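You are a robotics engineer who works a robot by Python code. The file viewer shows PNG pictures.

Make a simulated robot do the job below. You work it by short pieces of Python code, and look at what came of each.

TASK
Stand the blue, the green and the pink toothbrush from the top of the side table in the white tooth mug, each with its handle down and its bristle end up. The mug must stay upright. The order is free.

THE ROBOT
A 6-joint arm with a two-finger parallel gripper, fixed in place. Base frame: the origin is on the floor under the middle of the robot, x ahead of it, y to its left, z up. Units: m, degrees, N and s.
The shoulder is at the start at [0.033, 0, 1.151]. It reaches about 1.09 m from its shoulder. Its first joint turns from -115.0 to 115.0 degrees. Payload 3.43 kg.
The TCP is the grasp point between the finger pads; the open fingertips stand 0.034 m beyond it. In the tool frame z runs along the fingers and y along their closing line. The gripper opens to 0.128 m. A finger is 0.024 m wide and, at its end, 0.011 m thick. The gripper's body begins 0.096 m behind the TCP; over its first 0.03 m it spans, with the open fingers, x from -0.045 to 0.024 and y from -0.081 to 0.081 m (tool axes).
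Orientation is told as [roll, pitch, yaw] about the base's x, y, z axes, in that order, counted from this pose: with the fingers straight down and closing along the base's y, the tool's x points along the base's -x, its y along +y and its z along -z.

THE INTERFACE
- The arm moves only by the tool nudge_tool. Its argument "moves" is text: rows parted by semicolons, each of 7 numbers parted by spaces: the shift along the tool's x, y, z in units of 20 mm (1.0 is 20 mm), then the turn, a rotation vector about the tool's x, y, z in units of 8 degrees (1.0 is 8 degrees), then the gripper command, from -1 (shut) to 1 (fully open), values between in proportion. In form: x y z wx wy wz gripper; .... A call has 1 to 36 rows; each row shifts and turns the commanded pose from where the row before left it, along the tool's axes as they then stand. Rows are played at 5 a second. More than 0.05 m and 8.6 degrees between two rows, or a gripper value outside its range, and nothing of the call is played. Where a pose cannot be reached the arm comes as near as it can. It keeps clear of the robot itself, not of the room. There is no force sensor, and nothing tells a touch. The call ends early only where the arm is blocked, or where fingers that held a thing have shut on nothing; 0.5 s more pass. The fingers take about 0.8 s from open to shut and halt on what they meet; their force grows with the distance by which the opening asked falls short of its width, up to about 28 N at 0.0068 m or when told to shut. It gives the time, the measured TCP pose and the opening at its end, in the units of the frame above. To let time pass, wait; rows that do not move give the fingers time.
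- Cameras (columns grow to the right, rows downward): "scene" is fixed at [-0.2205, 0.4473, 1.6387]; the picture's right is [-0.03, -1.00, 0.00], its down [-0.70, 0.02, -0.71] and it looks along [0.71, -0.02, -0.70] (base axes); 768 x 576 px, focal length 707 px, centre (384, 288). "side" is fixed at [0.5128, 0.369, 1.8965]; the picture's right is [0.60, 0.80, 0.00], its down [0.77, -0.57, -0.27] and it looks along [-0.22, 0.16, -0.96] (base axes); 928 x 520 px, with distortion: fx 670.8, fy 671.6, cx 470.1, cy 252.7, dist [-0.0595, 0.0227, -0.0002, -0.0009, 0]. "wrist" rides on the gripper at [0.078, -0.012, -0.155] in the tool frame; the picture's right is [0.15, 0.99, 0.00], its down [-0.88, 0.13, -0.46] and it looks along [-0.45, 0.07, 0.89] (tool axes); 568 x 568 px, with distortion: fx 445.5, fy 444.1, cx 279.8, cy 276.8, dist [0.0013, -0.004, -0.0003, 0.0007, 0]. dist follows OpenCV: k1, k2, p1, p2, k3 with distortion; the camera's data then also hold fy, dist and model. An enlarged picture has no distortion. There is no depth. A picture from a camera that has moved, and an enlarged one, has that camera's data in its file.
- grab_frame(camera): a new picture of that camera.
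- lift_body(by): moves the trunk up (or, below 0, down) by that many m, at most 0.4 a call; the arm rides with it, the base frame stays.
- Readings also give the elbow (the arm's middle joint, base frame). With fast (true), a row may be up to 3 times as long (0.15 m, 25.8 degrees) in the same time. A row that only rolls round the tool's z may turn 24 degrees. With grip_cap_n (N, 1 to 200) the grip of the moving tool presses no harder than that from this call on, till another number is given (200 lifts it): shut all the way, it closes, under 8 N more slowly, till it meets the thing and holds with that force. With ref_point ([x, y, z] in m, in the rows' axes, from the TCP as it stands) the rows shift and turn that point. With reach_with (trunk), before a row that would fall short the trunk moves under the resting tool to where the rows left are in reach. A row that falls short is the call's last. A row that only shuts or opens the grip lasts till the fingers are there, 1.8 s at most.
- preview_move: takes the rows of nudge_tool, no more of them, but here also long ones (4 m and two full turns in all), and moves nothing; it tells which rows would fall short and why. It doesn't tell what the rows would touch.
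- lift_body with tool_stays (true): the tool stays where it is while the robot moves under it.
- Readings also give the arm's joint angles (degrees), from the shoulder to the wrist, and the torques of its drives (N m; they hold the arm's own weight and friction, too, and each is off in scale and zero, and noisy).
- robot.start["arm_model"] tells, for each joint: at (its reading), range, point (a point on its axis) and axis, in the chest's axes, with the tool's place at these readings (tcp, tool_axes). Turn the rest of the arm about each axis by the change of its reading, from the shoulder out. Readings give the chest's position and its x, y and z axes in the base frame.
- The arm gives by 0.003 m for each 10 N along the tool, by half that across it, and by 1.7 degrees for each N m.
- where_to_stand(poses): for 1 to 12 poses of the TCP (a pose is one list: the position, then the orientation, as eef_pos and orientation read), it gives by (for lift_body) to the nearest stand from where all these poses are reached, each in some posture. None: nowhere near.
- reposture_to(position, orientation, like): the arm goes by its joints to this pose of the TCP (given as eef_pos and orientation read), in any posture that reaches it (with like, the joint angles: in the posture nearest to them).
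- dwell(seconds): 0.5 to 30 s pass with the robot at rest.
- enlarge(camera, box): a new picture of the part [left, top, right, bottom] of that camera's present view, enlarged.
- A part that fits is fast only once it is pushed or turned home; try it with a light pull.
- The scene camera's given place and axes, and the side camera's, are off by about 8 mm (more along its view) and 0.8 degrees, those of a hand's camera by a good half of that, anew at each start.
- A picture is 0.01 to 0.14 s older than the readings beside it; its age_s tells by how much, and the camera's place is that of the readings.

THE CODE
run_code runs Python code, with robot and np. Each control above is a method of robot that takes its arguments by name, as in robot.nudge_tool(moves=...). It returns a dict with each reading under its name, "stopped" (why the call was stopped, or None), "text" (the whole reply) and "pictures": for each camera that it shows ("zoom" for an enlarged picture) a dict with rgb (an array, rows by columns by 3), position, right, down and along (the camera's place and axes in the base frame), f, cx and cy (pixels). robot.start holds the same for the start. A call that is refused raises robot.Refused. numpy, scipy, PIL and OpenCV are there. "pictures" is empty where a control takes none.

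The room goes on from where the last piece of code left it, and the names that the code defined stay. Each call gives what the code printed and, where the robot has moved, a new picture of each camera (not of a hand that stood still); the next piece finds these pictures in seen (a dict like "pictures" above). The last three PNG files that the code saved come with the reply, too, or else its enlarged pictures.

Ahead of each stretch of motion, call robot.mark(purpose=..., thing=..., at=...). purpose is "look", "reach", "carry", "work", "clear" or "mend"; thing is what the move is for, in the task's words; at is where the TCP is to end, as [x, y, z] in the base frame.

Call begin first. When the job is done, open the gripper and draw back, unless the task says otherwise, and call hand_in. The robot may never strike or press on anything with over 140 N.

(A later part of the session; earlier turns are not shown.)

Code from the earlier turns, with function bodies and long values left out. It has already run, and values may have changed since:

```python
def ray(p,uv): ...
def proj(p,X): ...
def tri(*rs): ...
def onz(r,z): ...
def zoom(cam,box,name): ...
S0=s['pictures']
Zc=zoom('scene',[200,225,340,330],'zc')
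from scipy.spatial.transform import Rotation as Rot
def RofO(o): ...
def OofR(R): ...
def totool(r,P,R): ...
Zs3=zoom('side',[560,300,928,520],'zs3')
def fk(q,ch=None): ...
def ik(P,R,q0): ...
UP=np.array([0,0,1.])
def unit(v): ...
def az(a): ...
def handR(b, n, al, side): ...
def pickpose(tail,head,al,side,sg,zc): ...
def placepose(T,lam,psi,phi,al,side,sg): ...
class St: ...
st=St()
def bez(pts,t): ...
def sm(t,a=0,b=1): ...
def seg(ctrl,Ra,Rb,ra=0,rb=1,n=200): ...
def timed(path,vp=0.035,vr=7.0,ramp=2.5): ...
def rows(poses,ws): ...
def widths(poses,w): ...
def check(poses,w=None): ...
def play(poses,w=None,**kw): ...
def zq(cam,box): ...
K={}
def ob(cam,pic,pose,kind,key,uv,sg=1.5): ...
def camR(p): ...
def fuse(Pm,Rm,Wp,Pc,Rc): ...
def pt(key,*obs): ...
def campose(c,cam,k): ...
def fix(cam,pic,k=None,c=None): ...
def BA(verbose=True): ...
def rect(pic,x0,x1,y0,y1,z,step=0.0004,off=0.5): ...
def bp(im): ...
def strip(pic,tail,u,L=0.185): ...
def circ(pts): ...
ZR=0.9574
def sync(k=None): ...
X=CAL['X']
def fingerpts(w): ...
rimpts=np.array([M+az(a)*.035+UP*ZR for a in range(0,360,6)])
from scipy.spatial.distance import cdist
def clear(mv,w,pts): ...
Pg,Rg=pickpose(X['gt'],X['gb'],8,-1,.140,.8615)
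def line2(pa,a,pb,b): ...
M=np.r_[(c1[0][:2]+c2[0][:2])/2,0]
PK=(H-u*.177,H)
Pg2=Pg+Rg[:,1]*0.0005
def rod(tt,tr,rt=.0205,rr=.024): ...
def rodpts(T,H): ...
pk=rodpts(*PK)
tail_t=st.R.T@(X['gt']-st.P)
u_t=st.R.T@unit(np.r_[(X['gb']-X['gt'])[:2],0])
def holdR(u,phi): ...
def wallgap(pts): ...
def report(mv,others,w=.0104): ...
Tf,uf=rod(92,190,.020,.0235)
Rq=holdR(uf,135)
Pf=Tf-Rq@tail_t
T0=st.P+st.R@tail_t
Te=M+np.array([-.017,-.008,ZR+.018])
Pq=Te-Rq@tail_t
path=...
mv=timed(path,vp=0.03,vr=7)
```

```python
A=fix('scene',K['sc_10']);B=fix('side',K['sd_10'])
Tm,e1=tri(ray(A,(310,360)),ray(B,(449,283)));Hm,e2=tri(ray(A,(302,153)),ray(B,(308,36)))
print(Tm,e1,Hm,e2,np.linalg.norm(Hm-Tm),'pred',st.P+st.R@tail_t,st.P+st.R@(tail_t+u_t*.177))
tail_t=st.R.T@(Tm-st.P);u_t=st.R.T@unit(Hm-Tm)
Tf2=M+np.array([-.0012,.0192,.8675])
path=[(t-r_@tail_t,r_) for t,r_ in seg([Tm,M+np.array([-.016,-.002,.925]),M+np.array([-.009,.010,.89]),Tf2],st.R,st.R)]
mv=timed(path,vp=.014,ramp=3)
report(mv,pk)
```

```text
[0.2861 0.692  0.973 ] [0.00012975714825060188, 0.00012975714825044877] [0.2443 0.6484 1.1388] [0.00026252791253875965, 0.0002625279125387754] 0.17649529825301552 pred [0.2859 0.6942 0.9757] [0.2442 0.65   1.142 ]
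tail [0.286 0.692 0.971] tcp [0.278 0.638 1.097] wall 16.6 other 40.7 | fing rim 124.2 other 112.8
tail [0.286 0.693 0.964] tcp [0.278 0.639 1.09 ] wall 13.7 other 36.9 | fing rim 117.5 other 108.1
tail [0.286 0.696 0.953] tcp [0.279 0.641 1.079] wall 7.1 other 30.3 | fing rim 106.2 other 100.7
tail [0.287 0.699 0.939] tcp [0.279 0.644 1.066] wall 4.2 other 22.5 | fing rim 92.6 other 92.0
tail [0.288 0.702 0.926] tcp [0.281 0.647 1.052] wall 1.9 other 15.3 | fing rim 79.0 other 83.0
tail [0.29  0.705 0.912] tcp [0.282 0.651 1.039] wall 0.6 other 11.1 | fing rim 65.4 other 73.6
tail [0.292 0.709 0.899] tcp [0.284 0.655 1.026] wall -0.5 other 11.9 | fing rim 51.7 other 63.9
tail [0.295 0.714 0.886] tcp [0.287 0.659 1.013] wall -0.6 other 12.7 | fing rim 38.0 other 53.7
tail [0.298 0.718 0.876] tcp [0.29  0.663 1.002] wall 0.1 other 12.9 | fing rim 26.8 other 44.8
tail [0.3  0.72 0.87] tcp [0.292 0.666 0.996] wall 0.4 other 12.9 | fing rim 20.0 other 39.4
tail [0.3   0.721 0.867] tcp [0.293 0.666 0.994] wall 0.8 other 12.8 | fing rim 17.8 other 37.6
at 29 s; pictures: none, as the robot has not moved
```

```python
from scipy.optimize import minimize
u0=st.R@u_t
Rf=Rot.from_rotvec(unit(np.cross(u0,UP))*np.radians(1.2)).as_matrix()@st.R
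def mk(x,n=200): return [(t-r_@tail_t,r_) for t,r_ in seg([Tm,M+np.array([x[0],x[1],.93]),M+np.array([x[2],x[3],.895]),Tf2],st.R,Rf,0,.5,n=n)]
def cost(x):
    g=[]
    for p,r_ in mk(x,25)[4:-1]:
        b=rodpts(p+r_@tail_t,p+r_@(tail_t+u_t*.177));g+= [wallgap(b),cdist(b,pk).min()-.0106]
    return np.log(np.exp(-np.array(g)*1500).sum())
o=minimize(cost,[-.016,0.001,-.009,.010],method='Nelder-Mead',options=dict(maxfev=200,initial_simplex=np.array([-.016,0.001,-.009,.010])+np.vstack([np.zeros(4),np.eye(4)*.003])))
print(o.x)
mv=timed(mk(o.x),vp=.014,ramp=3);report(mv,pk)
gaps=[min(wallgap(b),cdist(b,pk).min()-.0106) for p,r_ in mv for b in [rodpts(p+r_@tail_t,p+r_@(tail_t+u_t*.177))]]
assert min(gaps)>0.0008
robot.mark(purpose='carry',thing='green toothbrush',at=mv[-1][0].tolist())
r=play(mv)
K['w11']=sync()
K['sc_11']=zoom('scene',[80,320,280,470],'a')
K['sd_11']=zoom('side',[490,135,660,230],'b')
for nm,cam in (('sc_11','scene'),('sd_11','side')): print(proj(fix(cam,K[nm]),[st.P+st.R@tail_t,st.P+st.R@(tail_t+u_t*.177)]))
```

```text
[-0.0168  0.0203 -0.0069  0.0194]
tail [0.286 0.693 0.971] tcp [0.278 0.639 1.098] wall 17.3 other 40.3 | fing rim 124.6 other 112.5
tail [0.286 0.697 0.966] tcp [0.278 0.642 1.093] wall 15.5 other 35.5 | fing rim 119.0 other 106.9
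tail [0.286 0.702 0.957] tcp [0.279 0.648 1.084] wall 9.5 other 27.8 | fing rim 109.5 other 97.8
tail [0.287 0.708 0.946] tcp [0.28  0.654 1.073] wall 7.1 other 19.9 | fing rim 97.9 other 87.2
tail [0.288 0.712 0.934] tcp [0.281 0.659 1.062] wall 5.2 other 14.6 | fing rim 86.1 other 77.4
tail [0.289 0.716 0.922] tcp [0.283 0.663 1.05 ] wall 3.8 other 13.8 | fing rim 73.9 other 68.3
tail [0.291 0.718 0.91 ] tcp [0.286 0.666 1.038] wall 3.2 other 14.4 | fing rim 61.5 other 60.0
tail [0.294 0.72  0.898] tcp [0.288 0.668 1.026] wall 2.9 other 14.3 | fing rim 49.0 other 52.4
tail [0.296 0.721 0.886] tcp [0.291 0.668 1.013] wall 2.9 other 13.7 | fing rim 36.5 other 45.4
tail [0.299 0.721 0.876] tcp [0.293 0.668 1.003] wall 2.8 other 13.0 | fing rim 26.1 other 39.9
tail [0.3   0.721 0.87 ] tcp [0.294 0.668 0.997] wall 2.7 other 12.5 | fing rim 19.9 other 36.6
tail [0.3   0.721 0.868] tcp [0.295 0.668 0.995] wall 2.4 other 12.4 | fing rim 17.9 other 35.6
time: 31.5
eef_pos: [0.2937, 0.6682, 0.996]
orientation: [69.9, 69.6, 23.8]
gripper_width: 0.0104
joint angles: [-48.4, 56.7, 0.0, 88.5, 90.9, 81.0, 15.8]
joint torques: [1.48, -31.25, 0.96, -7.17, 0.92, 1.14, 0.25]
elbow: [0.2812, 0.2777, 1.3472]
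joints allow a turn about the tool's z of: [150.0, -180.0]
trunk travel left (down, up): [-0.666, 0.124]
chest position: [0.0322, -0.0003, 1.1507]
chest axes: [[1.0, 0.0, 0.0], [0.0, 1.0, -0.0001], [0.0, 0.0001, 1.0]]
stopped None err mm [-0.9 -0.1  1. ] deg [0.33 0.02 0.24]
sync d mm [-0.6 -0.6  0.2]
[[318.9909 434.6172]
 [303.9833 215.5648]]
[[398.8942 328.4309]
 [262.9763  76.5719]]
at 31 s; pictures: scene, wrist, side, a.png, b.png
```

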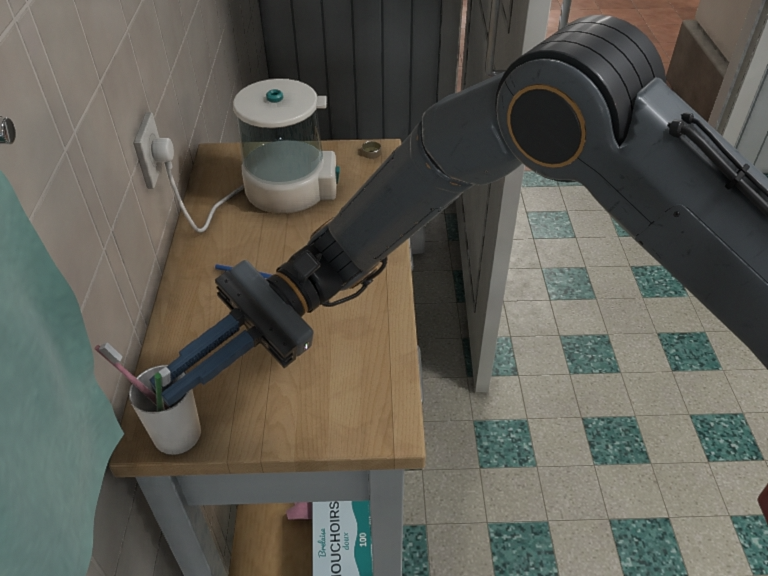

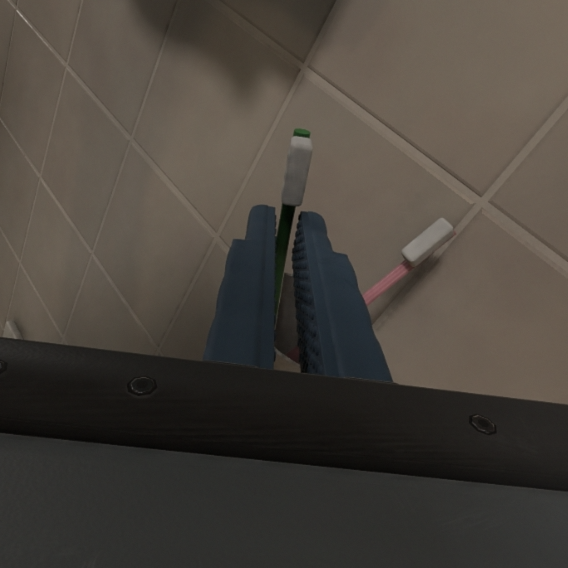

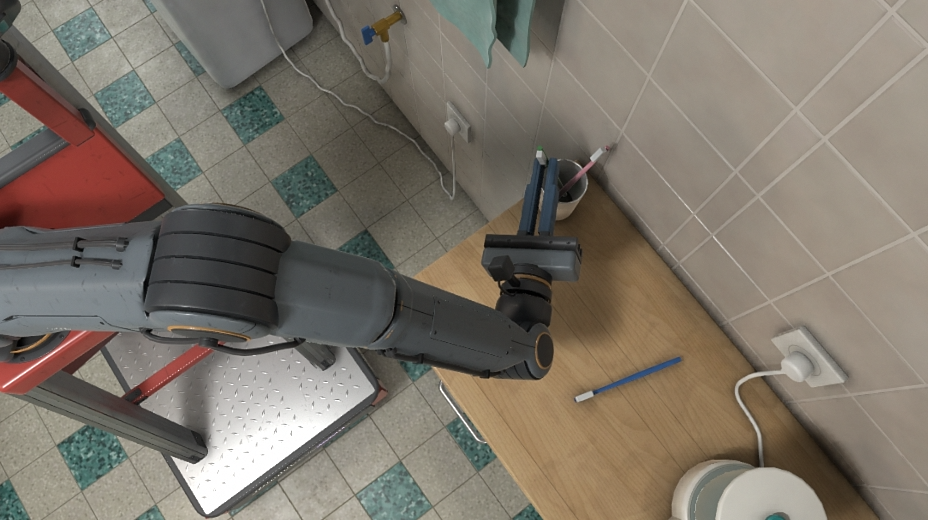

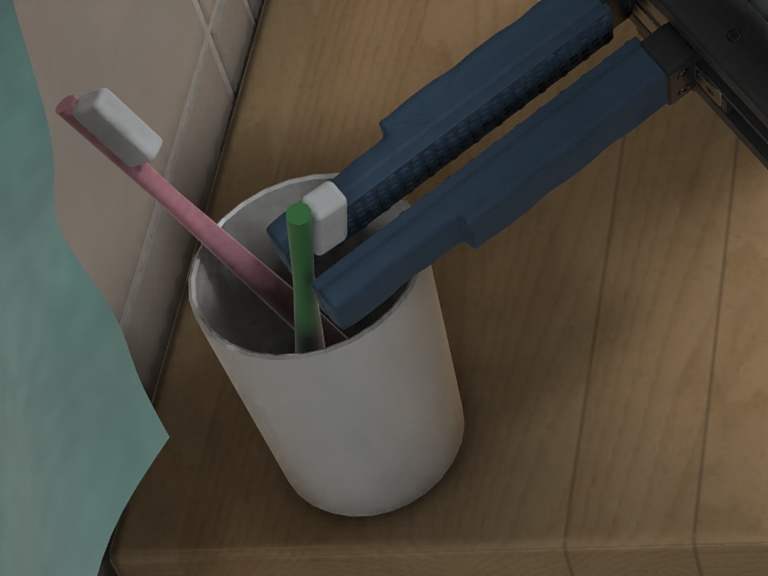

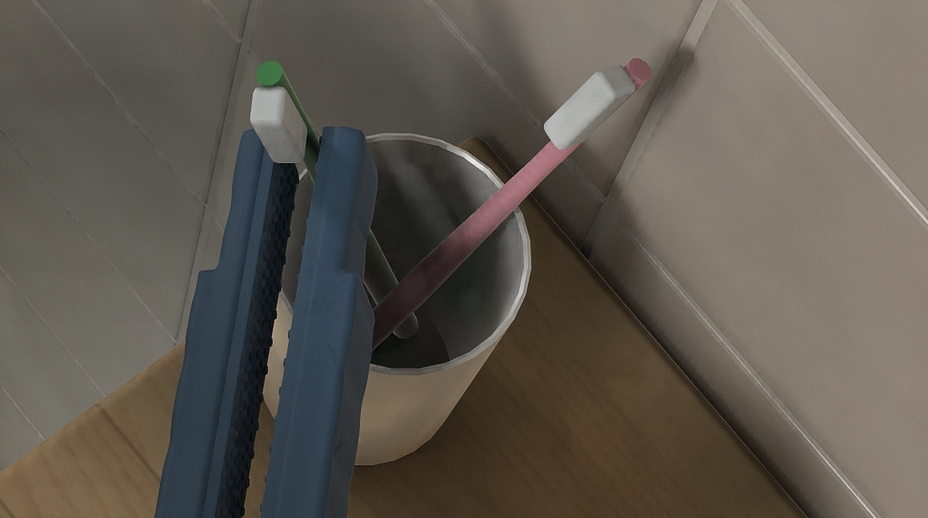

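```python
robot.mark(purpose='clear',thing='green toothbrush',at=st.P.tolist())
r=play([(st.P,st.R)],0.034)
K['sc_12']=zoom('scene',[80,320,280,470],'a')
K['sd_12']=zoom('side',[490,135,660,230],'b')
```

```text
time: 32.0
eef_pos: [0.2938, 0.6684, 0.9958]
orientation: [70.1, 69.6, 23.8]
gripper_width: 0.0344
joint angles: [-48.4, 56.7, 0.0, 88.5, 90.9, 81.0, 15.8]
joint torques: [1.74, -31.42, 0.83, -6.63, 0.9, 1.21, 0.16]
elbow: [0.2812, 0.2777, 1.3472]
joints allow a turn about the tool's z of: [150.0, -180.0]
trunk travel left (down, up): [-0.666, 0.124]
chest position: [0.0322, -0.0003, 1.1507]
chest axes: [[1.0, 0.0, 0.0], [0.0, 1.0, -0.0002], [0.0, 0.0002, 1.0]]
stopped None err mm [-0.2  0.7  0.6] deg [ 0.04  0.06 -0.17]
at 32 s; pictures: scene, wrist, side, a.png, b.png
```

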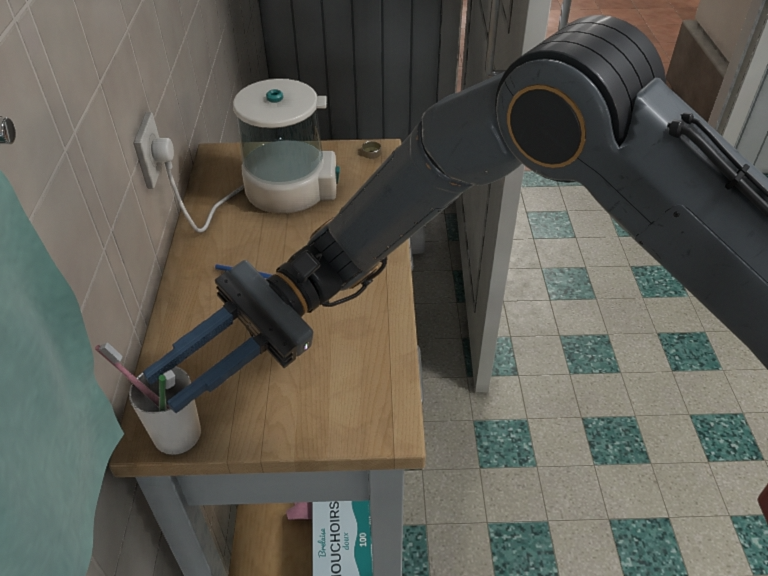

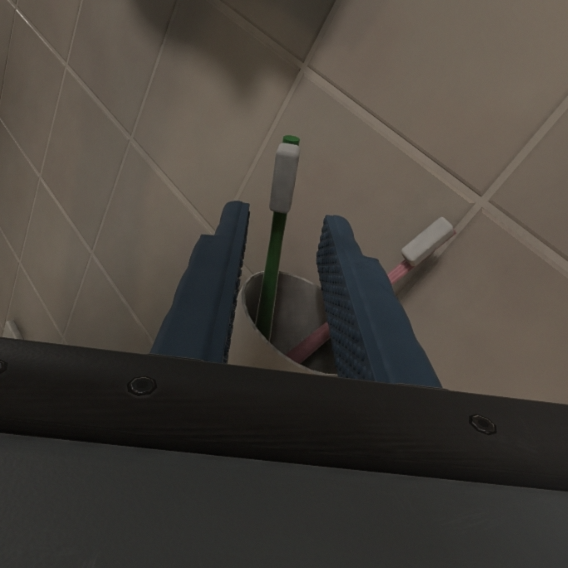

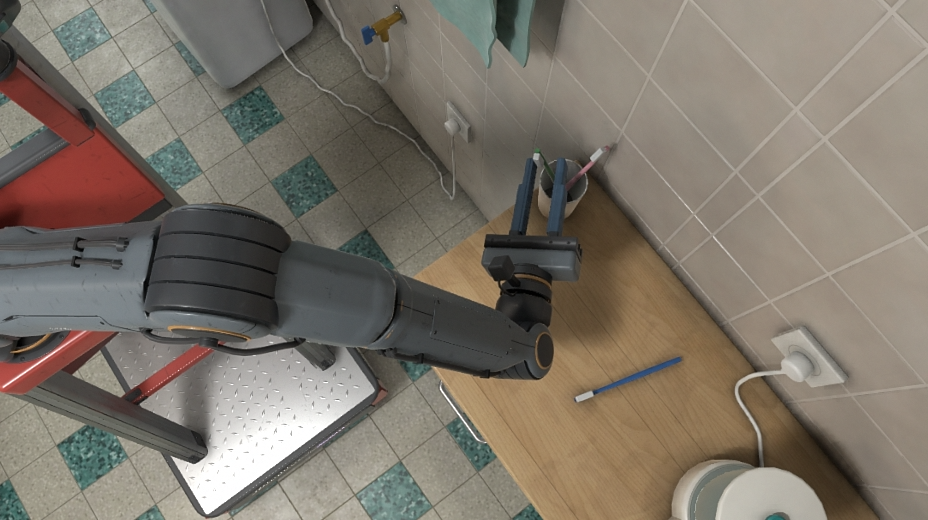

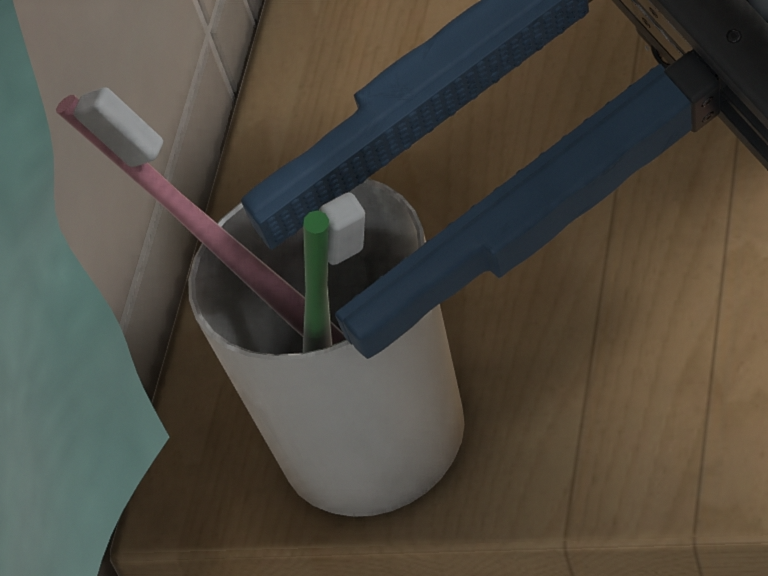

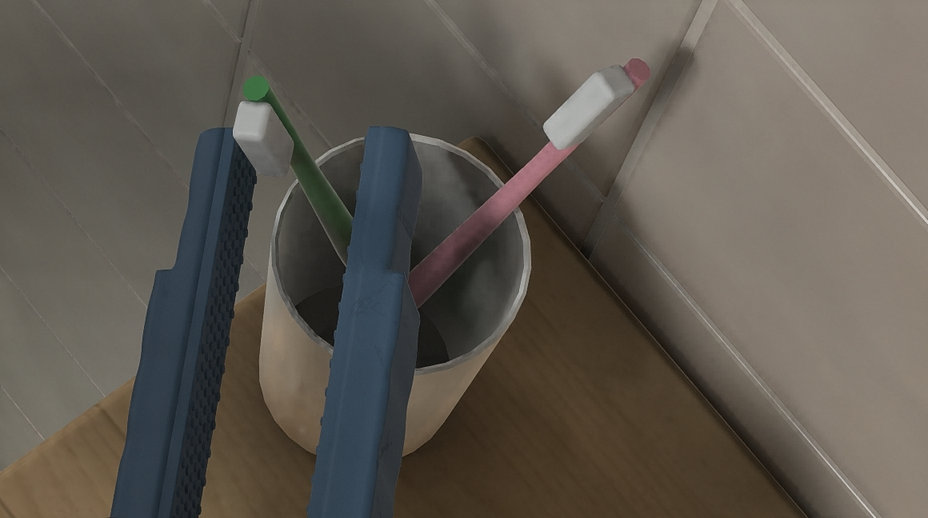

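```python
print('appliance front',onz(ray(fix('scene',S0['scene']),(285,212)),.86),'cord',onz(ray(fix('scene',S0['scene']),(200,231)),.86))
Pg,Rg=pickpose(X['bt'],X['bb'],17,-1,.140,.8613)
Ppre=Pg-Rg[:,2]*.03
mvb=timed(seg([st.P,st.P-st.R[:,2]*.13,Ppre-Rg[:,2]*.12+np.array([-0.05,0.02,0]),Ppre-Rg[:,2]*.05,Ppre],st.R,Rg,0.06,0.9),vp=0.03,vr=7)
check(mvb)
gk=rodpts(M+np.array([0,.022,.866]),tri(ray(fix('scene',K['sc_12']),(316,222)),ray(fix('side',K['sd_12']),(256,88)))[0])
c1,c2,c3=clear(mvb,.034,rimpts),clear(mvb,.034,pk),clear(mvb,.034,gk);print(c1,c2,c3)
assert min(c1.min(),c2.min(),c3.min())>.011
robot.mark(purpose='reach',thing='blue toothbrush',at=Pg.tolist())
r=play(mvb)
K['w13']=sync()
K['sc_13']=zoom('scene',[80,320,280,470],'a')
K['sd_13']=zoom('side',[490,135,660,230],'b')
K['w13z']=zoom('wrist',[190,100,430,340],'c')
```

```text
appliance front [0.7548 0.6002 0.86  ] cord [0.7087 0.741  0.86  ]
24 rows; q end [-43.  51.   0.  76.  14.  39. -40.] min [-48.  47.   0.  62.  13.  39. -40.] max [-38.  57.   0.  89.  91.  86.  16.] step [2.6 2.  0.  3.9 6.1 6.2 3.8]
every row is in reach
[0.019 0.021 0.03  0.048 0.07  0.086 0.101 0.113 0.123 0.131 0.139 0.147
 0.155 0.163 0.171 0.18  0.189 0.198 0.208 0.217 0.226 0.234 0.238 0.238] [0.031 0.043 0.067 0.093 0.116 0.133 0.147 0.159 0.17  0.179 0.187 0.196
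 0.203 0.211 0.219 0.226 0.234 0.242 0.249 0.257 0.264 0.272 0.273 0.273] [0.013 0.022 0.049 0.078 0.105 0.123 0.138 0.15  0.161 0.172 0.182 0.192
 0.202 0.211 0.221 0.231 0.241 0.25  0.26  0.269 0.277 0.286 0.288 0.287]
time: 37.3
eef_pos: [0.5725, 0.5576, 0.9258]
orientation: [-0.1, -16.8, 73.9]
gripper_width: 0.0344
joint angles: [-43.1, 50.7, 0.0, 76.0, 13.3, 39.5, -40.1]
joint torques: [2.08, -32.55, 1.03, -9.42, 0.24, -0.16, 0.2]
elbow: [0.291, 0.2387, 1.3857]
joints allow a turn about the tool's z of: [210.0, -130.0]
trunk travel left (down, up): [-0.666, 0.124]
chest position: [0.0322, -0.0004, 1.1507]
chest axes: [[1.0, 0.0, 0.0], [0.0, 1.0, -0.0001], [0.0, 0.0001, 1.0]]
stopped None err mm [-1.8 -1.  -0.2] deg [-0.22 -0.04  0.03]
sync d mm [-1.7 -1.   0. ]
at 37 s; pictures: scene, wrist, side, a.png, b.png, c.png
```

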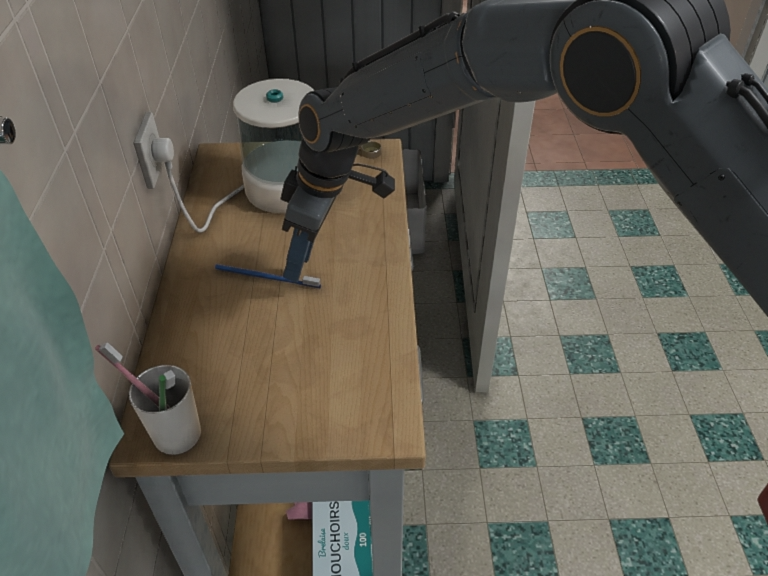

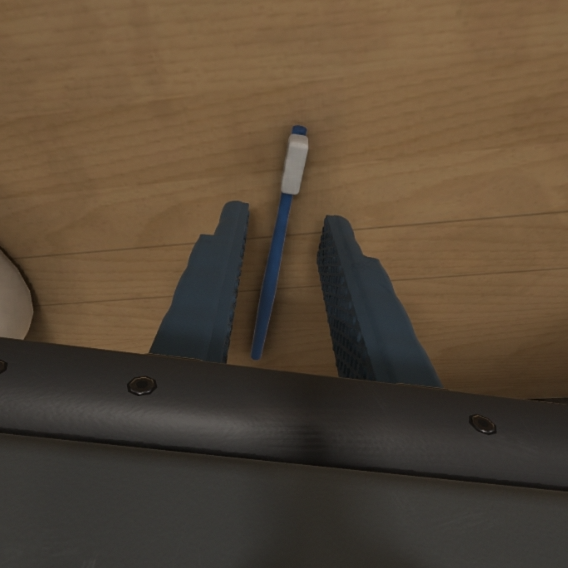

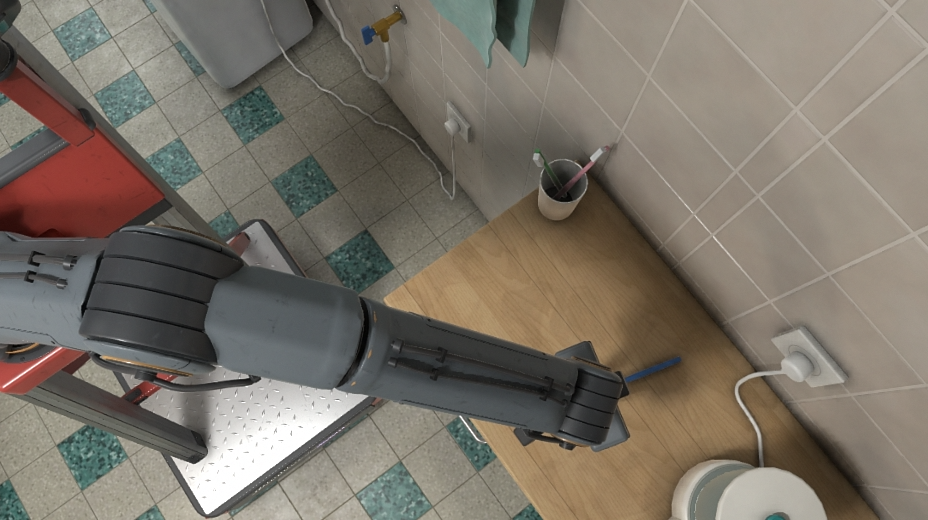

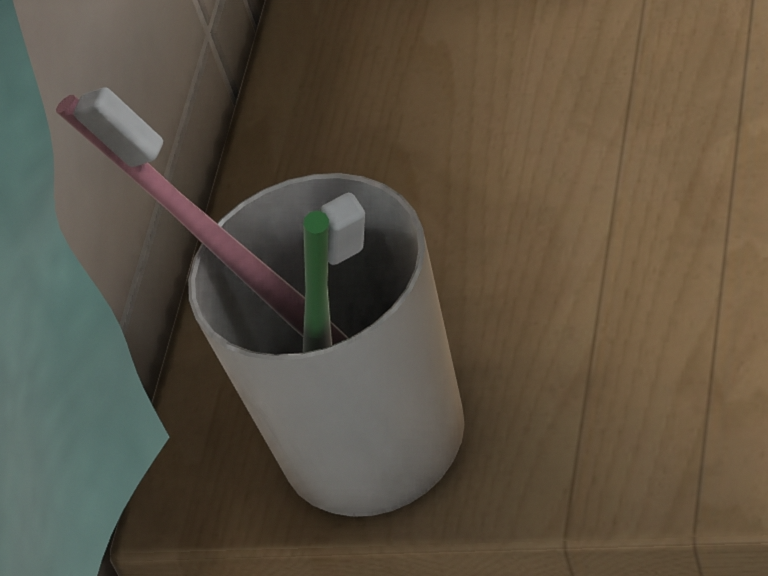

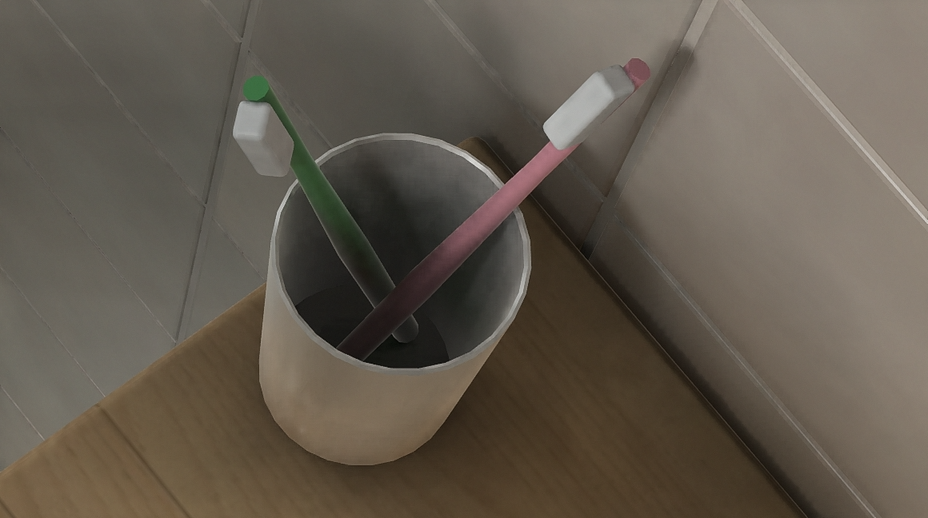

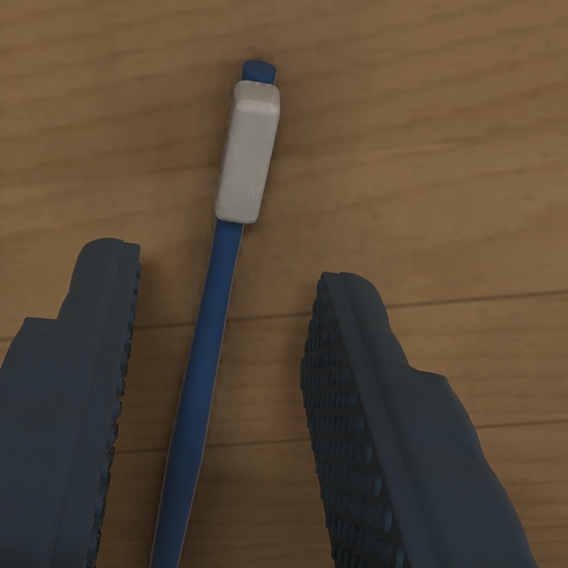

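```python
Wz=fix('wrist',K['w13z'],(st.P,st.R));Ww=fix('wrist',K['w13'],(st.P,st.R))
bb=onz(ray(Wz,(247.5,152)),.8712);bt=onz(ray(Ww,(255.5,356)),.8645)
print(bb,X['bb'],bt,X['bt'],'lateral',(bb-Pg)@Rg[:,1],(bt-Pg)@Rg[:,1])
A=fix('scene',K['sc_13']);B=fix('side',K['sd_13'])
c1=circ([onz(ray(A,uv),ZR) for uv in [(189,288),(332,174),(426,248),(282,358)]]);c2=circ([onz(ray(B,uv),ZR) for uv in [(270,250),(398,133),(532,258),(401,375)]])
print(c1,c2);M=np.r_[(c1[0][:2]+c2[0][:2])/2,0]
H,u,e=line2(A,[(67,106),(290,303)],B,[(638,70),(352,351)]);PK=(H-u*.177,H)
print('pink',PK[0]-M,PK[1]-M,e)
H,u,e=line2(A,[(316,222),(317,345)],B,[(256,88),(405,329)]);GK=(H-u*.177,H)
print('green',GK[0]-M,GK[1]-M,e,onz(ray(B,(405,329)),.866)-M)
pk=rodpts(*PK);gk=rodpts(*GK);oth=np.vstack([pk,gk])
for tr in (-75,-60,-45,-30):
    print(tr,[(tt,round(float(cdist(rodpts(T_,T_+u_*.177),oth).min()*1000),1),int(np.degrees(np.arccos(u_[2]))),int(np.degrees(np.arctan2(u_[1],u_[0])))) for tt in (15,30,45,55) for T_,u_ in [rod(tt,tr,.018,.0235)]])
```

```text
[0.5683 0.5442 0.8712] [0.57   0.5438 0.8701] [0.6145 0.7004 0.8645] [0.6153 0.7    0.8637] lateral 0.0018176776371288347 0.0009292944873078695
(array([0.3029, 0.7043, 0.0358]), np.float64(0.0003504262323915444)) (array([0.3015, 0.7046, 0.0361]), np.float64(0.00018561210419129615))
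pink [-0.0023 -0.0228  0.866 ] [0.0116 0.0584 1.0226] [9.083959360987118e-05, 9.08395936096192e-05]
green [0.0002 0.0181 0.8661] [-0.0415 -0.0281  1.0318] [0.00014623008000263872, 0.00014623008000271432] [-0.0018  0.0186  0.866 ]
-75 [(15, 12.2, 18, -112), (30, 10.6, 20, -106), (45, 8.6, 21, -100), (55, 7.1, 22, -96)]
-60 [(15, 14.2, 15, -102), (30, 12.8, 18, -97), (45, 10.9, 20, -91), (55, 9.5, 21, -87)]
-45 [(15, 16.0, 13, -92), (30, 14.7, 15, -87), (45, 13.0, 18, -82), (55, 10.7, 19, -78)]
-30 [(15, 17.4, 10, -79), (30, 16.2, 13, -77), (45, 13.7, 15, -72), (55, 10.7, 17, -69)]
at 37 s; pictures: none, as the robot has not moved
```

```python
Pg2=Pg+Rg[:,1]*0.0014
mv=timed(seg([st.P,Pg2-Rg[:,2]*.012,Pg2],st.R,Rg,0,.7),vp=0.012)
robot.mark(purpose='reach',thing='blue toothbrush',at=Pg2.tolist())
r=play(mv+[mv[-1]],[.034]*len(mv)+[0],grip_cap_n=15)
K['w14']=sync()
K['sc_14']=zoom('scene',[200,215,350,327],'a')
K['w14z']=zoom('wrist',[200,120,420,340],'c')
tail_t=st.R.T@(X['bt']-st.P);tail_t[1]=0.0;u_t=st.R.T@unit(np.r_[(X['bb']-X['bt'])[:2],0]);u_t[1]=0;print(tail_t,u_t)
Tf,uf=rod(35,-55,.0175,.0235)
Rq=holdR(uf,148);print(OofR(Rq),Rq[:,2])
Pf=Tf-Rq@tail_t
Te=M+np.array([.016,-.002,ZR+.02]);Pq=Te-Rq@tail_t
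T0=st.P+st.R@tail_t
path=[(t-r_@tail_t,r_) for t,r_ in seg([T0,T0+UP*.12,np.array([.47,.68,1.0]),Te+np.array([0.02,-.005,.03]),Te],st.R,Rq,0.06,0.9)]
mv=timed(path,vp=0.03,vr=7)
check(mv);report(mv[::2],oth)
print('insert');report([(Pq+(Pf-Pq)*t,Rq) for t in np.linspace(0,1,8)],oth);report([(Pf,Rq)],oth,.034)
```

```text
time: 40.6
eef_pos: [0.5762, 0.5659, 0.8981]
orientation: [-0.1, -17.2, 73.4]
gripper_width: 0.0101
joint angles: [-43.5, 54.0, 0.0, 74.1, 13.9, 37.8, -39.9]
joint torques: [1.53, -33.03, 0.83, -9.5, 0.17, -0.1, 0.21]
elbow: [0.2995, 0.2484, 1.3618]
joints allow a turn about the tool's z of: [210.0, -130.0]
trunk travel left (down, up): [-0.666, 0.124]
chest position: [0.0323, -0.0003, 1.1507]
chest axes: [[1.0, 0.0, 0.0], [0.0, 1.0, -0.0002], [0.0, 0.0002, 1.0]]
stopped None err mm [ 0.8 -1.5  0.8] deg [ 0.16 -0.15 -0.47]
sync d mm [ 1.  -0.8  0.7]
[-0.1226  0.      0.0739] [ 0.9553  0.     -0.2955]
[63.1513 72.3302 30.0197] [-0.819   0.5572 -0.1371]
23 rows; q end [-44.  54.   0.  73.  77.  94.  35.] min [-45.  48.   0.  50.  13.  38. -40.] max [-42.  58.   0.  75.  77. 100.  37.] step [1.  2.5 0.  5.9 4.6 7.2 5. ]
every row is in reach
tail [0.616 0.7   0.87 ] tcp [0.576 0.567 0.904] wall -293.6 other 297.8 | fing rim 249.1 other 279.2
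tail [0.605 0.698 0.913] tcp [0.564 0.566 0.949] wall -280.7 other 288.4 | fing rim 236.2 other 272.9
tail [0.577 0.696 0.946] tcp [0.53  0.57  0.995] wall -249.8 other 258.3 | fing rim 204.7 other 245.3
tail [0.549 0.694 0.964] tcp [0.498 0.577 1.029] wall 183.5 other 229.8 | fing rim 175.8 other 220.3
tail [0.522 0.693 0.975] tcp [0.472 0.586 1.056] wall 160.2 other 205.2 | fing rim 159.3 other 196.2
tail [0.495 0.692 0.983] tcp [0.451 0.595 1.078] wall 142.4 other 183.0 | fing rim 153.4 other 173.1
tail [0.469 0.692 0.989] tcp [0.434 0.605 1.097] wall 125.5 other 161.9 | fing rim 153.3 other 158.5
tail [0.442 0.692 0.993] tcp [0.419 0.614 1.111] wall 105.4 other 139.9 | fing rim 151.8 other 151.4
tail [0.413 0.693 0.995] tcp [0.406 0.623 1.119] wall 80.6 other 114.9 | fing rim 150.4 other 143.3
tail [0.383 0.695 0.995] tcp [0.393 0.631 1.123] wall 54.5 other 87.2 | fing rim 149.1 other 127.9
tail [0.338 0.699 0.989] tcp [0.366 0.639 1.116] wall 26.9 other 50.5 | fing rim 140.7 other 100.8
tail [0.318 0.702 0.977] tcp [0.346 0.643 1.104] wall 22.3 other 34.3 | fing rim 127.4 other 78.4
insert
tail [0.318 0.702 0.977] tcp [0.346 0.643 1.104] wall 22.3 other 34.3 | fing rim 127.4 other 78.4
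tail [0.318 0.704 0.962] tcp [0.346 0.644 1.089] wall 14.0 other 26.3 | fing rim 111.7 other 68.2
tail [0.318 0.706 0.946] tcp [0.346 0.646 1.073] wall 9.3 other 19.1 | fing rim 95.9 other 60.5
tail [0.317 0.708 0.93 ] tcp [0.346 0.648 1.057] wall 8.7 other 13.8 | fing rim 80.1 other 56.2
tail [0.317 0.709 0.915] tcp [0.345 0.65  1.042] wall 7.9 other 12.7 | fing rim 64.3 other 52.3
tail [0.317 0.711 0.899] tcp [0.345 0.651 1.026] wall 6.2 other 12.7 | fing rim 48.6 other 49.4
tail [0.317 0.713 0.883] tcp [0.345 0.653 1.01 ] wall 4.1 other 12.7 | fing rim 32.8 other 47.2
tail [0.317 0.714 0.868] tcp [0.345 0.655 0.994] wall 1.7 other 12.7 | fing rim 17.3 other 45.2
tail [0.317 0.714 0.868] tcp [0.345 0.655 0.994] wall 1.7 other 12.7 | fing rim 17.3 other 45.4
at 41 s; pictures: scene, wrist, side, a.png, c.png
```

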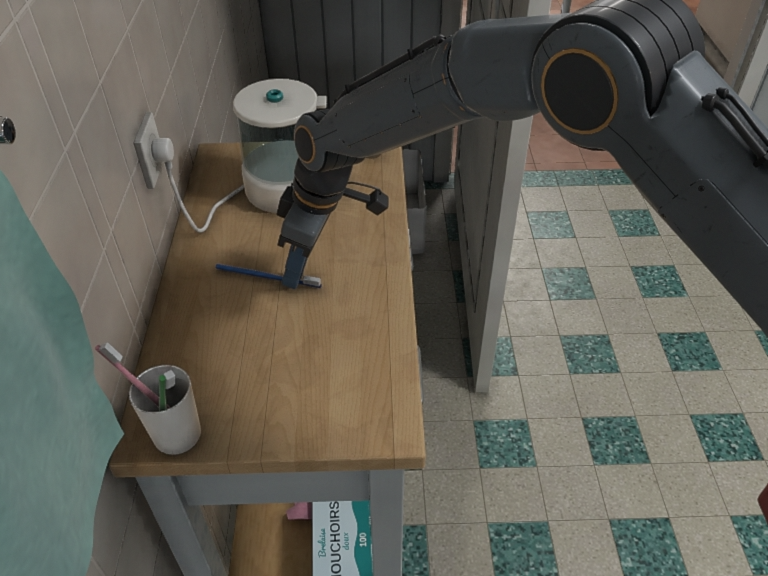

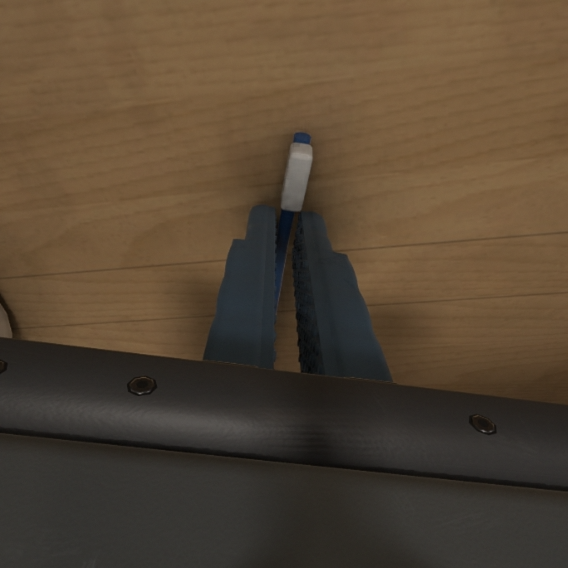

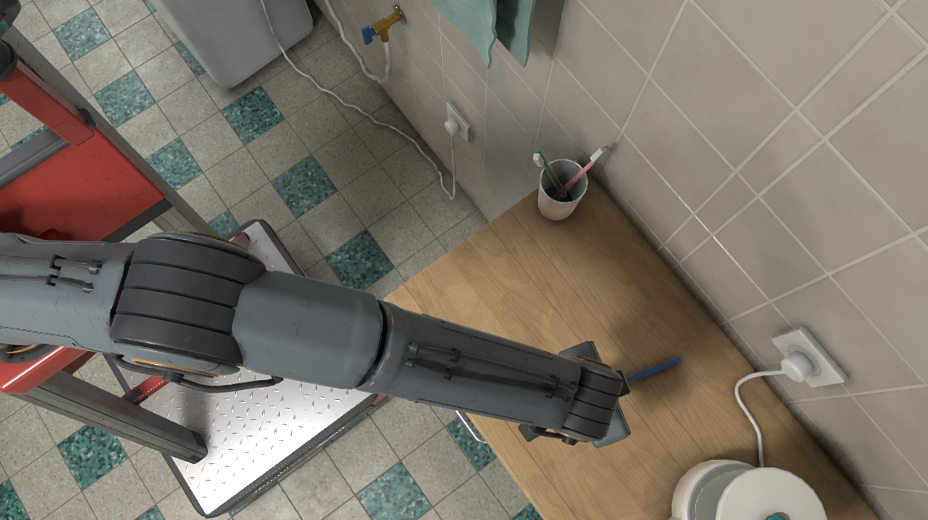

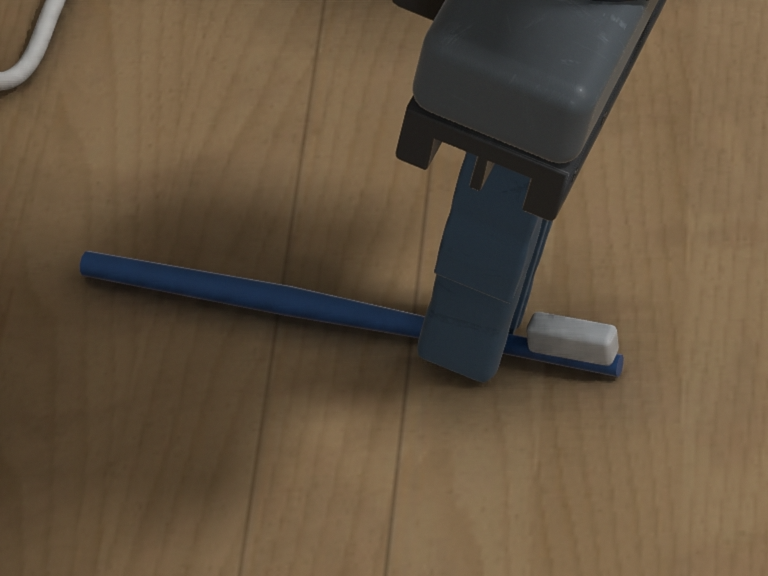

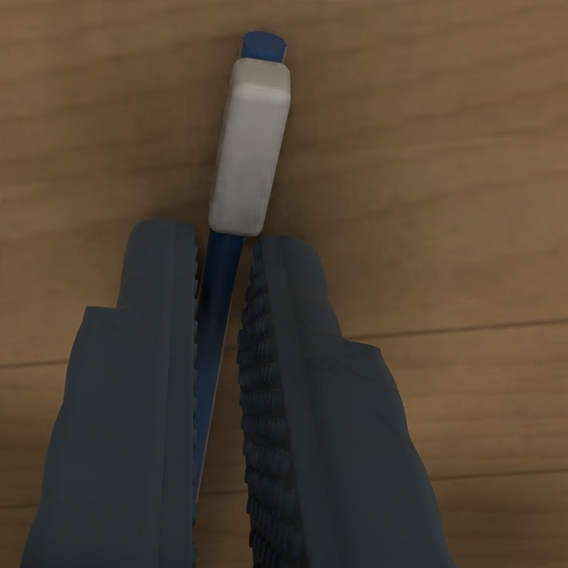

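```python
robot.mark(purpose='carry',thing='blue toothbrush',at=Pf.tolist())
r=play(mv)
K['w15']=sync()
K['sc_15']=zoom('scene',[70,265,330,460],'a')
K['sd_15']=zoom('side',[470,115,670,228],'b')
K['w15z']=zoom('wrist',[200,120,420,340],'c')
for nm,cam in (('sc_15','scene'),('sd_15','side')): print(proj(fix(cam,K[nm]),[st.P+st.R@tail_t,st.P+st.R@(tail_t+u_t*.177)]))
```

```text
time: 45.6
eef_pos: [0.3473, 0.6427, 1.1063]
orientation: [63.6, 72.4, 30.6]
gripper_width: 0.0101
joint angles: [-44.0, 54.3, 0.0, 73.2, 76.6, 94.6, 35.3]
joint torques: [1.65, -32.08, 0.94, -8.98, 1.13, 1.0, 0.25]
elbow: [0.2943, 0.2536, 1.3591]
joints allow a turn about the tool's z of: [130.0, -200.0]
trunk travel left (down, up): [-0.666, 0.124]
chest position: [0.0322, -0.0004, 1.1507]
chest axes: [[1.0, 0.0, 0.0], [0.0, 1.0, -0.0001], [0.0, 0.0001, 1.0]]
stopped None err mm [0.9 0.  2. ] deg [0.08 0.13 0.15]
sync d mm [ 1.5 -0.   1. ]
[[266.9218 300.4506]
 [311.5281  -5.7385]]
[[471.6481 324.8234]
 [402.3281 205.7917]]
at 46 s; pictures: scene, wrist, side, a.png, b.png, c.png
```

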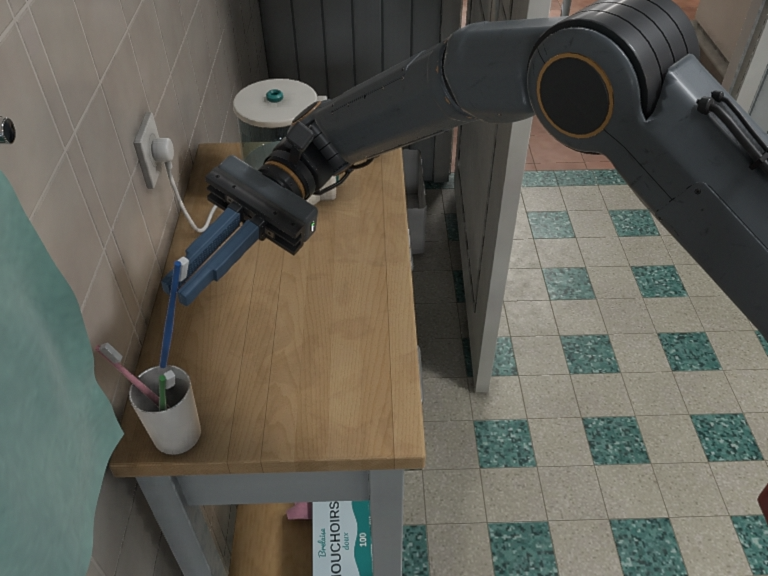

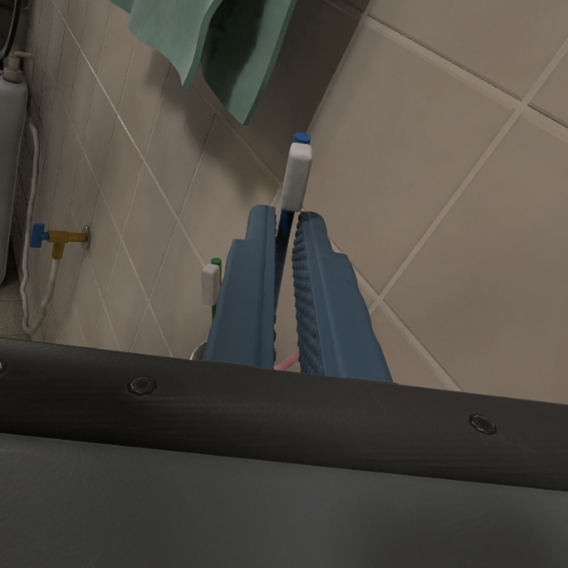

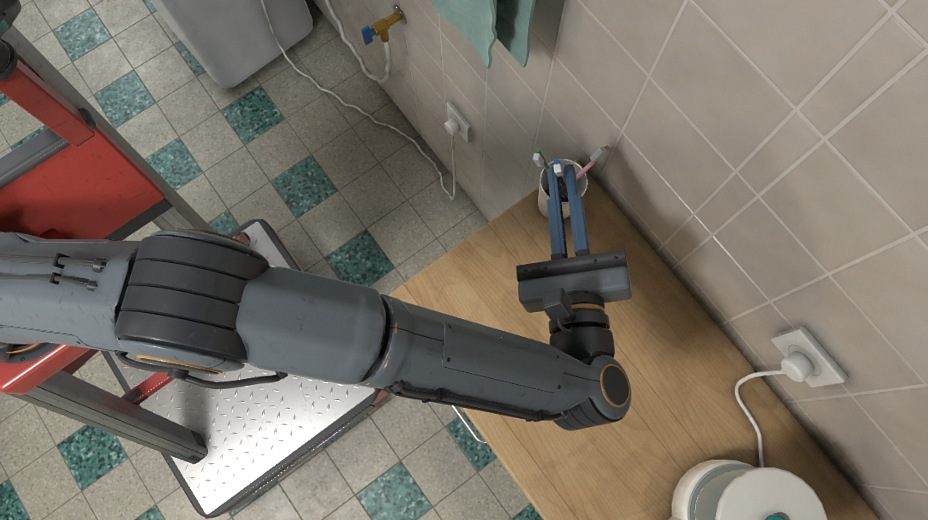

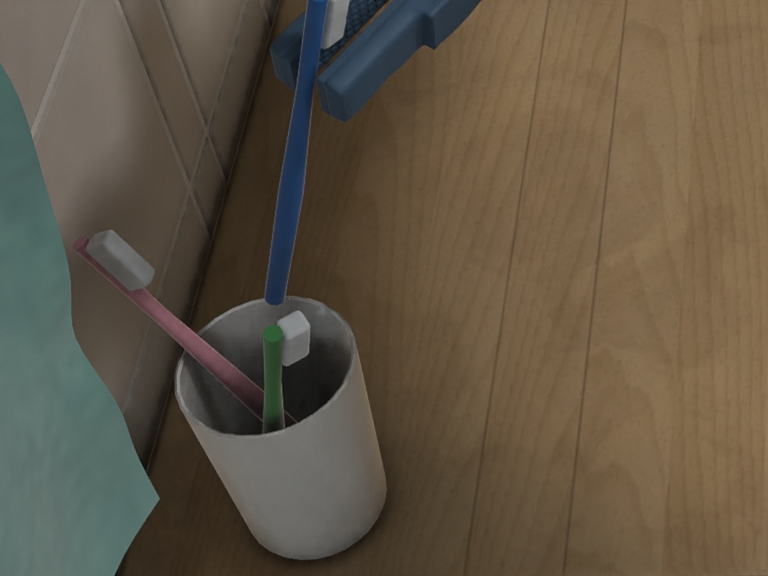

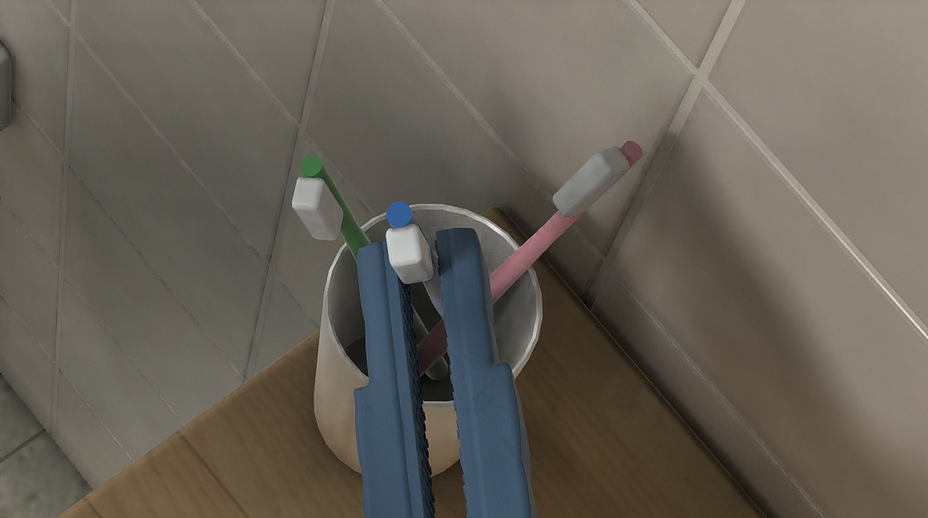

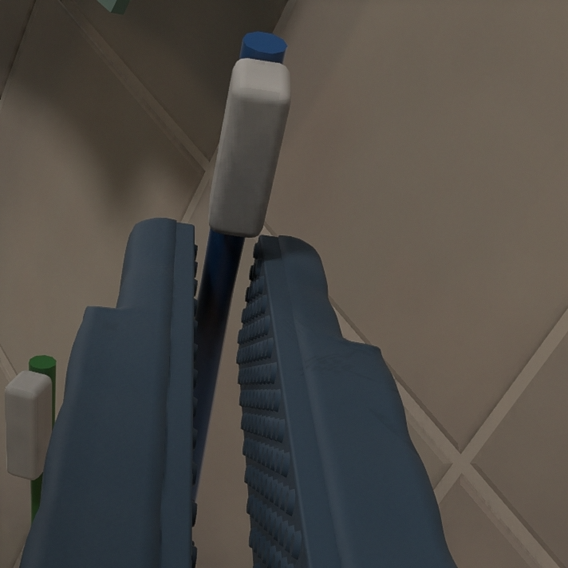

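```python
K['sc_15b']=zoom('scene',[90,250,260,378],'a')
print(proj(fix('scene',K['sc_15b']),[st.P+st.R@tail_t,st.P+st.R@(tail_t+u_t*.177)]))
```

```text
[[318.1215 525.2865]
 [386.0784  58.8131]]
at 46 s; pictures: a.png
```

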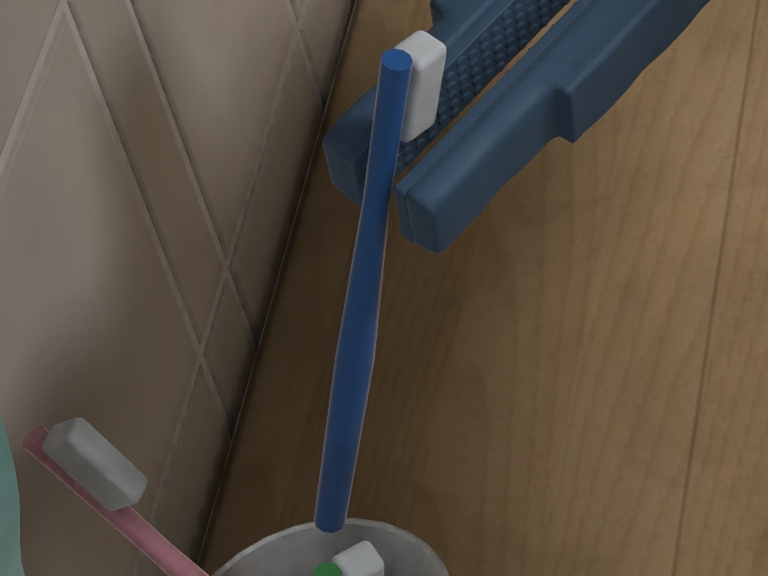

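```python
A=fix('scene',K['sc_15b']);B=fix('side',K['sd_15'])
Hm,e2=tri(ray(A,(396,61)),ray(B,(400,214)))
bh=tri(ray(fix('scene',Zc),(661,338)),ray(fix('side',Zs3),(64,229)))[0];Lb=np.linalg.norm(bh-X['bt']);print('L',Lb)
o,d=ray(A,(330,521));b_=(o-Hm)@d
for L in (.1755,.1765,.1775): print(L,o+d*(-b_+np.sqrt(b_*b_-((o-Hm)@(o-Hm)-L*L))))
print(Hm,e2,'pred',st.P+st.R@tail_t,st.P+st.R@(tail_t+u_t*.177),M)
```

```text
L 0.17707814686760062
0.1755 [0.3209 0.6998 0.9781]
0.1765 [0.3217 0.7002 0.9772]
0.1775 [0.3224 0.7005 0.9763]
[0.3192 0.6459 1.1451] [0.00016609380401536326, 0.00016609380401542506] pred [0.3192 0.7025 0.9786] [0.3181 0.6475 1.1468] [0.3022 0.7045 0.    ]
at 46 s; pictures: none, as the robot has not moved
```

```python
Tm=np.array([0.3214,0.7001,0.9770])
tail_t=st.R.T@(Tm-st.P);u_t=st.R.T@unit(Hm-Tm)
Tf2=M+np.array([.0142,.0085,.8675]);uf=unit(M+np.array([.0135,-.0188,ZR])-Tf2)
u0=st.R@u_t;Rf=Rot.from_rotvec(np.cross(u0,uf)).as_matrix()@st.R
mv=timed([(t-r_@tail_t,r_) for t,r_ in seg([Tm,M+np.array([.016,-.001,.94]),M+np.array([.0155,.003,.90]),Tf2],st.R,Rf,0,.5)],vp=.014,ramp=3)
report(mv,oth)
gaps=[min(wallgap(b),cdist(b,oth).min()-.0106) for p,r_ in mv for b in [rodpts(p+r_@tail_t,p+r_@(tail_t+u_t*.177))]]
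assert min(gaps)>0.0012
robot.mark(purpose='carry',thing='blue toothbrush',at=mv[-1][0].tolist())
r=play(mv)
K['w16']=sync()
K['sc_16']=zoom('scene',[80,305,290,463],'a')
K['sd_16']=zoom('side',[490,135,660,230],'b')
K['w16z']=zoom('wrist',[130,100,430,400],'c')
for nm,cam in (('sc_16','scene'),('sd_16','side')): print(proj(fix(cam,K[nm]),[st.P+st.R@tail_t,st.P+st.R@(tail_t+u_t*.177)]))
```

```text
tail [0.321 0.7   0.975] tcp [0.348 0.643 1.103] wall 18.3 other 36.0 | fing rim 126.3 other 78.4
tail [0.321 0.701 0.968] tcp [0.347 0.644 1.096] wall 14.2 other 32.5 | fing rim 119.5 other 73.6
tail [0.32  0.702 0.956] tcp [0.347 0.645 1.085] wall 7.4 other 26.8 | fing rim 108.1 other 66.4
tail [0.319 0.703 0.943] tcp [0.346 0.647 1.071] wall 7.5 other 20.6 | fing rim 94.4 other 59.7
tail [0.318 0.705 0.929] tcp [0.346 0.649 1.058] wall 7.1 other 15.7 | fing rim 80.7 other 55.6
tail [0.318 0.706 0.915] tcp [0.345 0.651 1.044] wall 6.1 other 13.7 | fing rim 66.9 other 52.2
tail [0.318 0.708 0.901] tcp [0.345 0.653 1.031] wall 5.1 other 13.5 | fing rim 53.2 other 48.8
tail [0.317 0.71  0.888] tcp [0.344 0.655 1.017] wall 3.7 other 13.2 | fing rim 39.5 other 46.3
tail [0.317 0.711 0.877] tcp [0.344 0.656 1.006] wall 2.6 other 12.9 | fing rim 28.1 other 44.4
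tail [0.316 0.713 0.87 ] tcp [0.344 0.657 0.999] wall 2.2 other 12.8 | fing rim 21.2 other 43.2
tail [0.316 0.713 0.868] tcp [0.344 0.658 0.997] wall 1.9 other 12.7 | fing rim 18.9 other 42.8
time: 48.1
eef_pos: [0.3419, 0.6562, 0.9952]
orientation: [60.0, 73.1, 27.2]
gripper_width: 0.0101
joint angles: [-45.1, 64.9, 0.0, 68.6, 76.4, 92.1, 30.7]
joint torques: [1.84, -34.9, 0.8, -7.73, 1.13, 1.0, 0.17]
elbow: [0.312, 0.2814, 1.2912]
joints allow a turn about the tool's z of: [140.0, -200.0]
trunk travel left (down, up): [-0.666, 0.124]
chest position: [0.0323, -0.0003, 1.1507]
chest axes: [[1.0, 0.0, -0.0001], [0.0, 1.0, -0.0002], [0.0001, 0.0002, 1.0]]
stopped None err mm [-1.7 -1.5 -1.5] deg [-0.29 -0.19 -0.02]
sync d mm [-1.2 -1.1 -2.3]
[[342.6414 433.5173]
 [383.5407 122.7993]]
[[405.4681 390.6684]
 [337.7554 272.5868]]
at 48 s; pictures: scene, wrist, side, a.png, b.png, c.png
```

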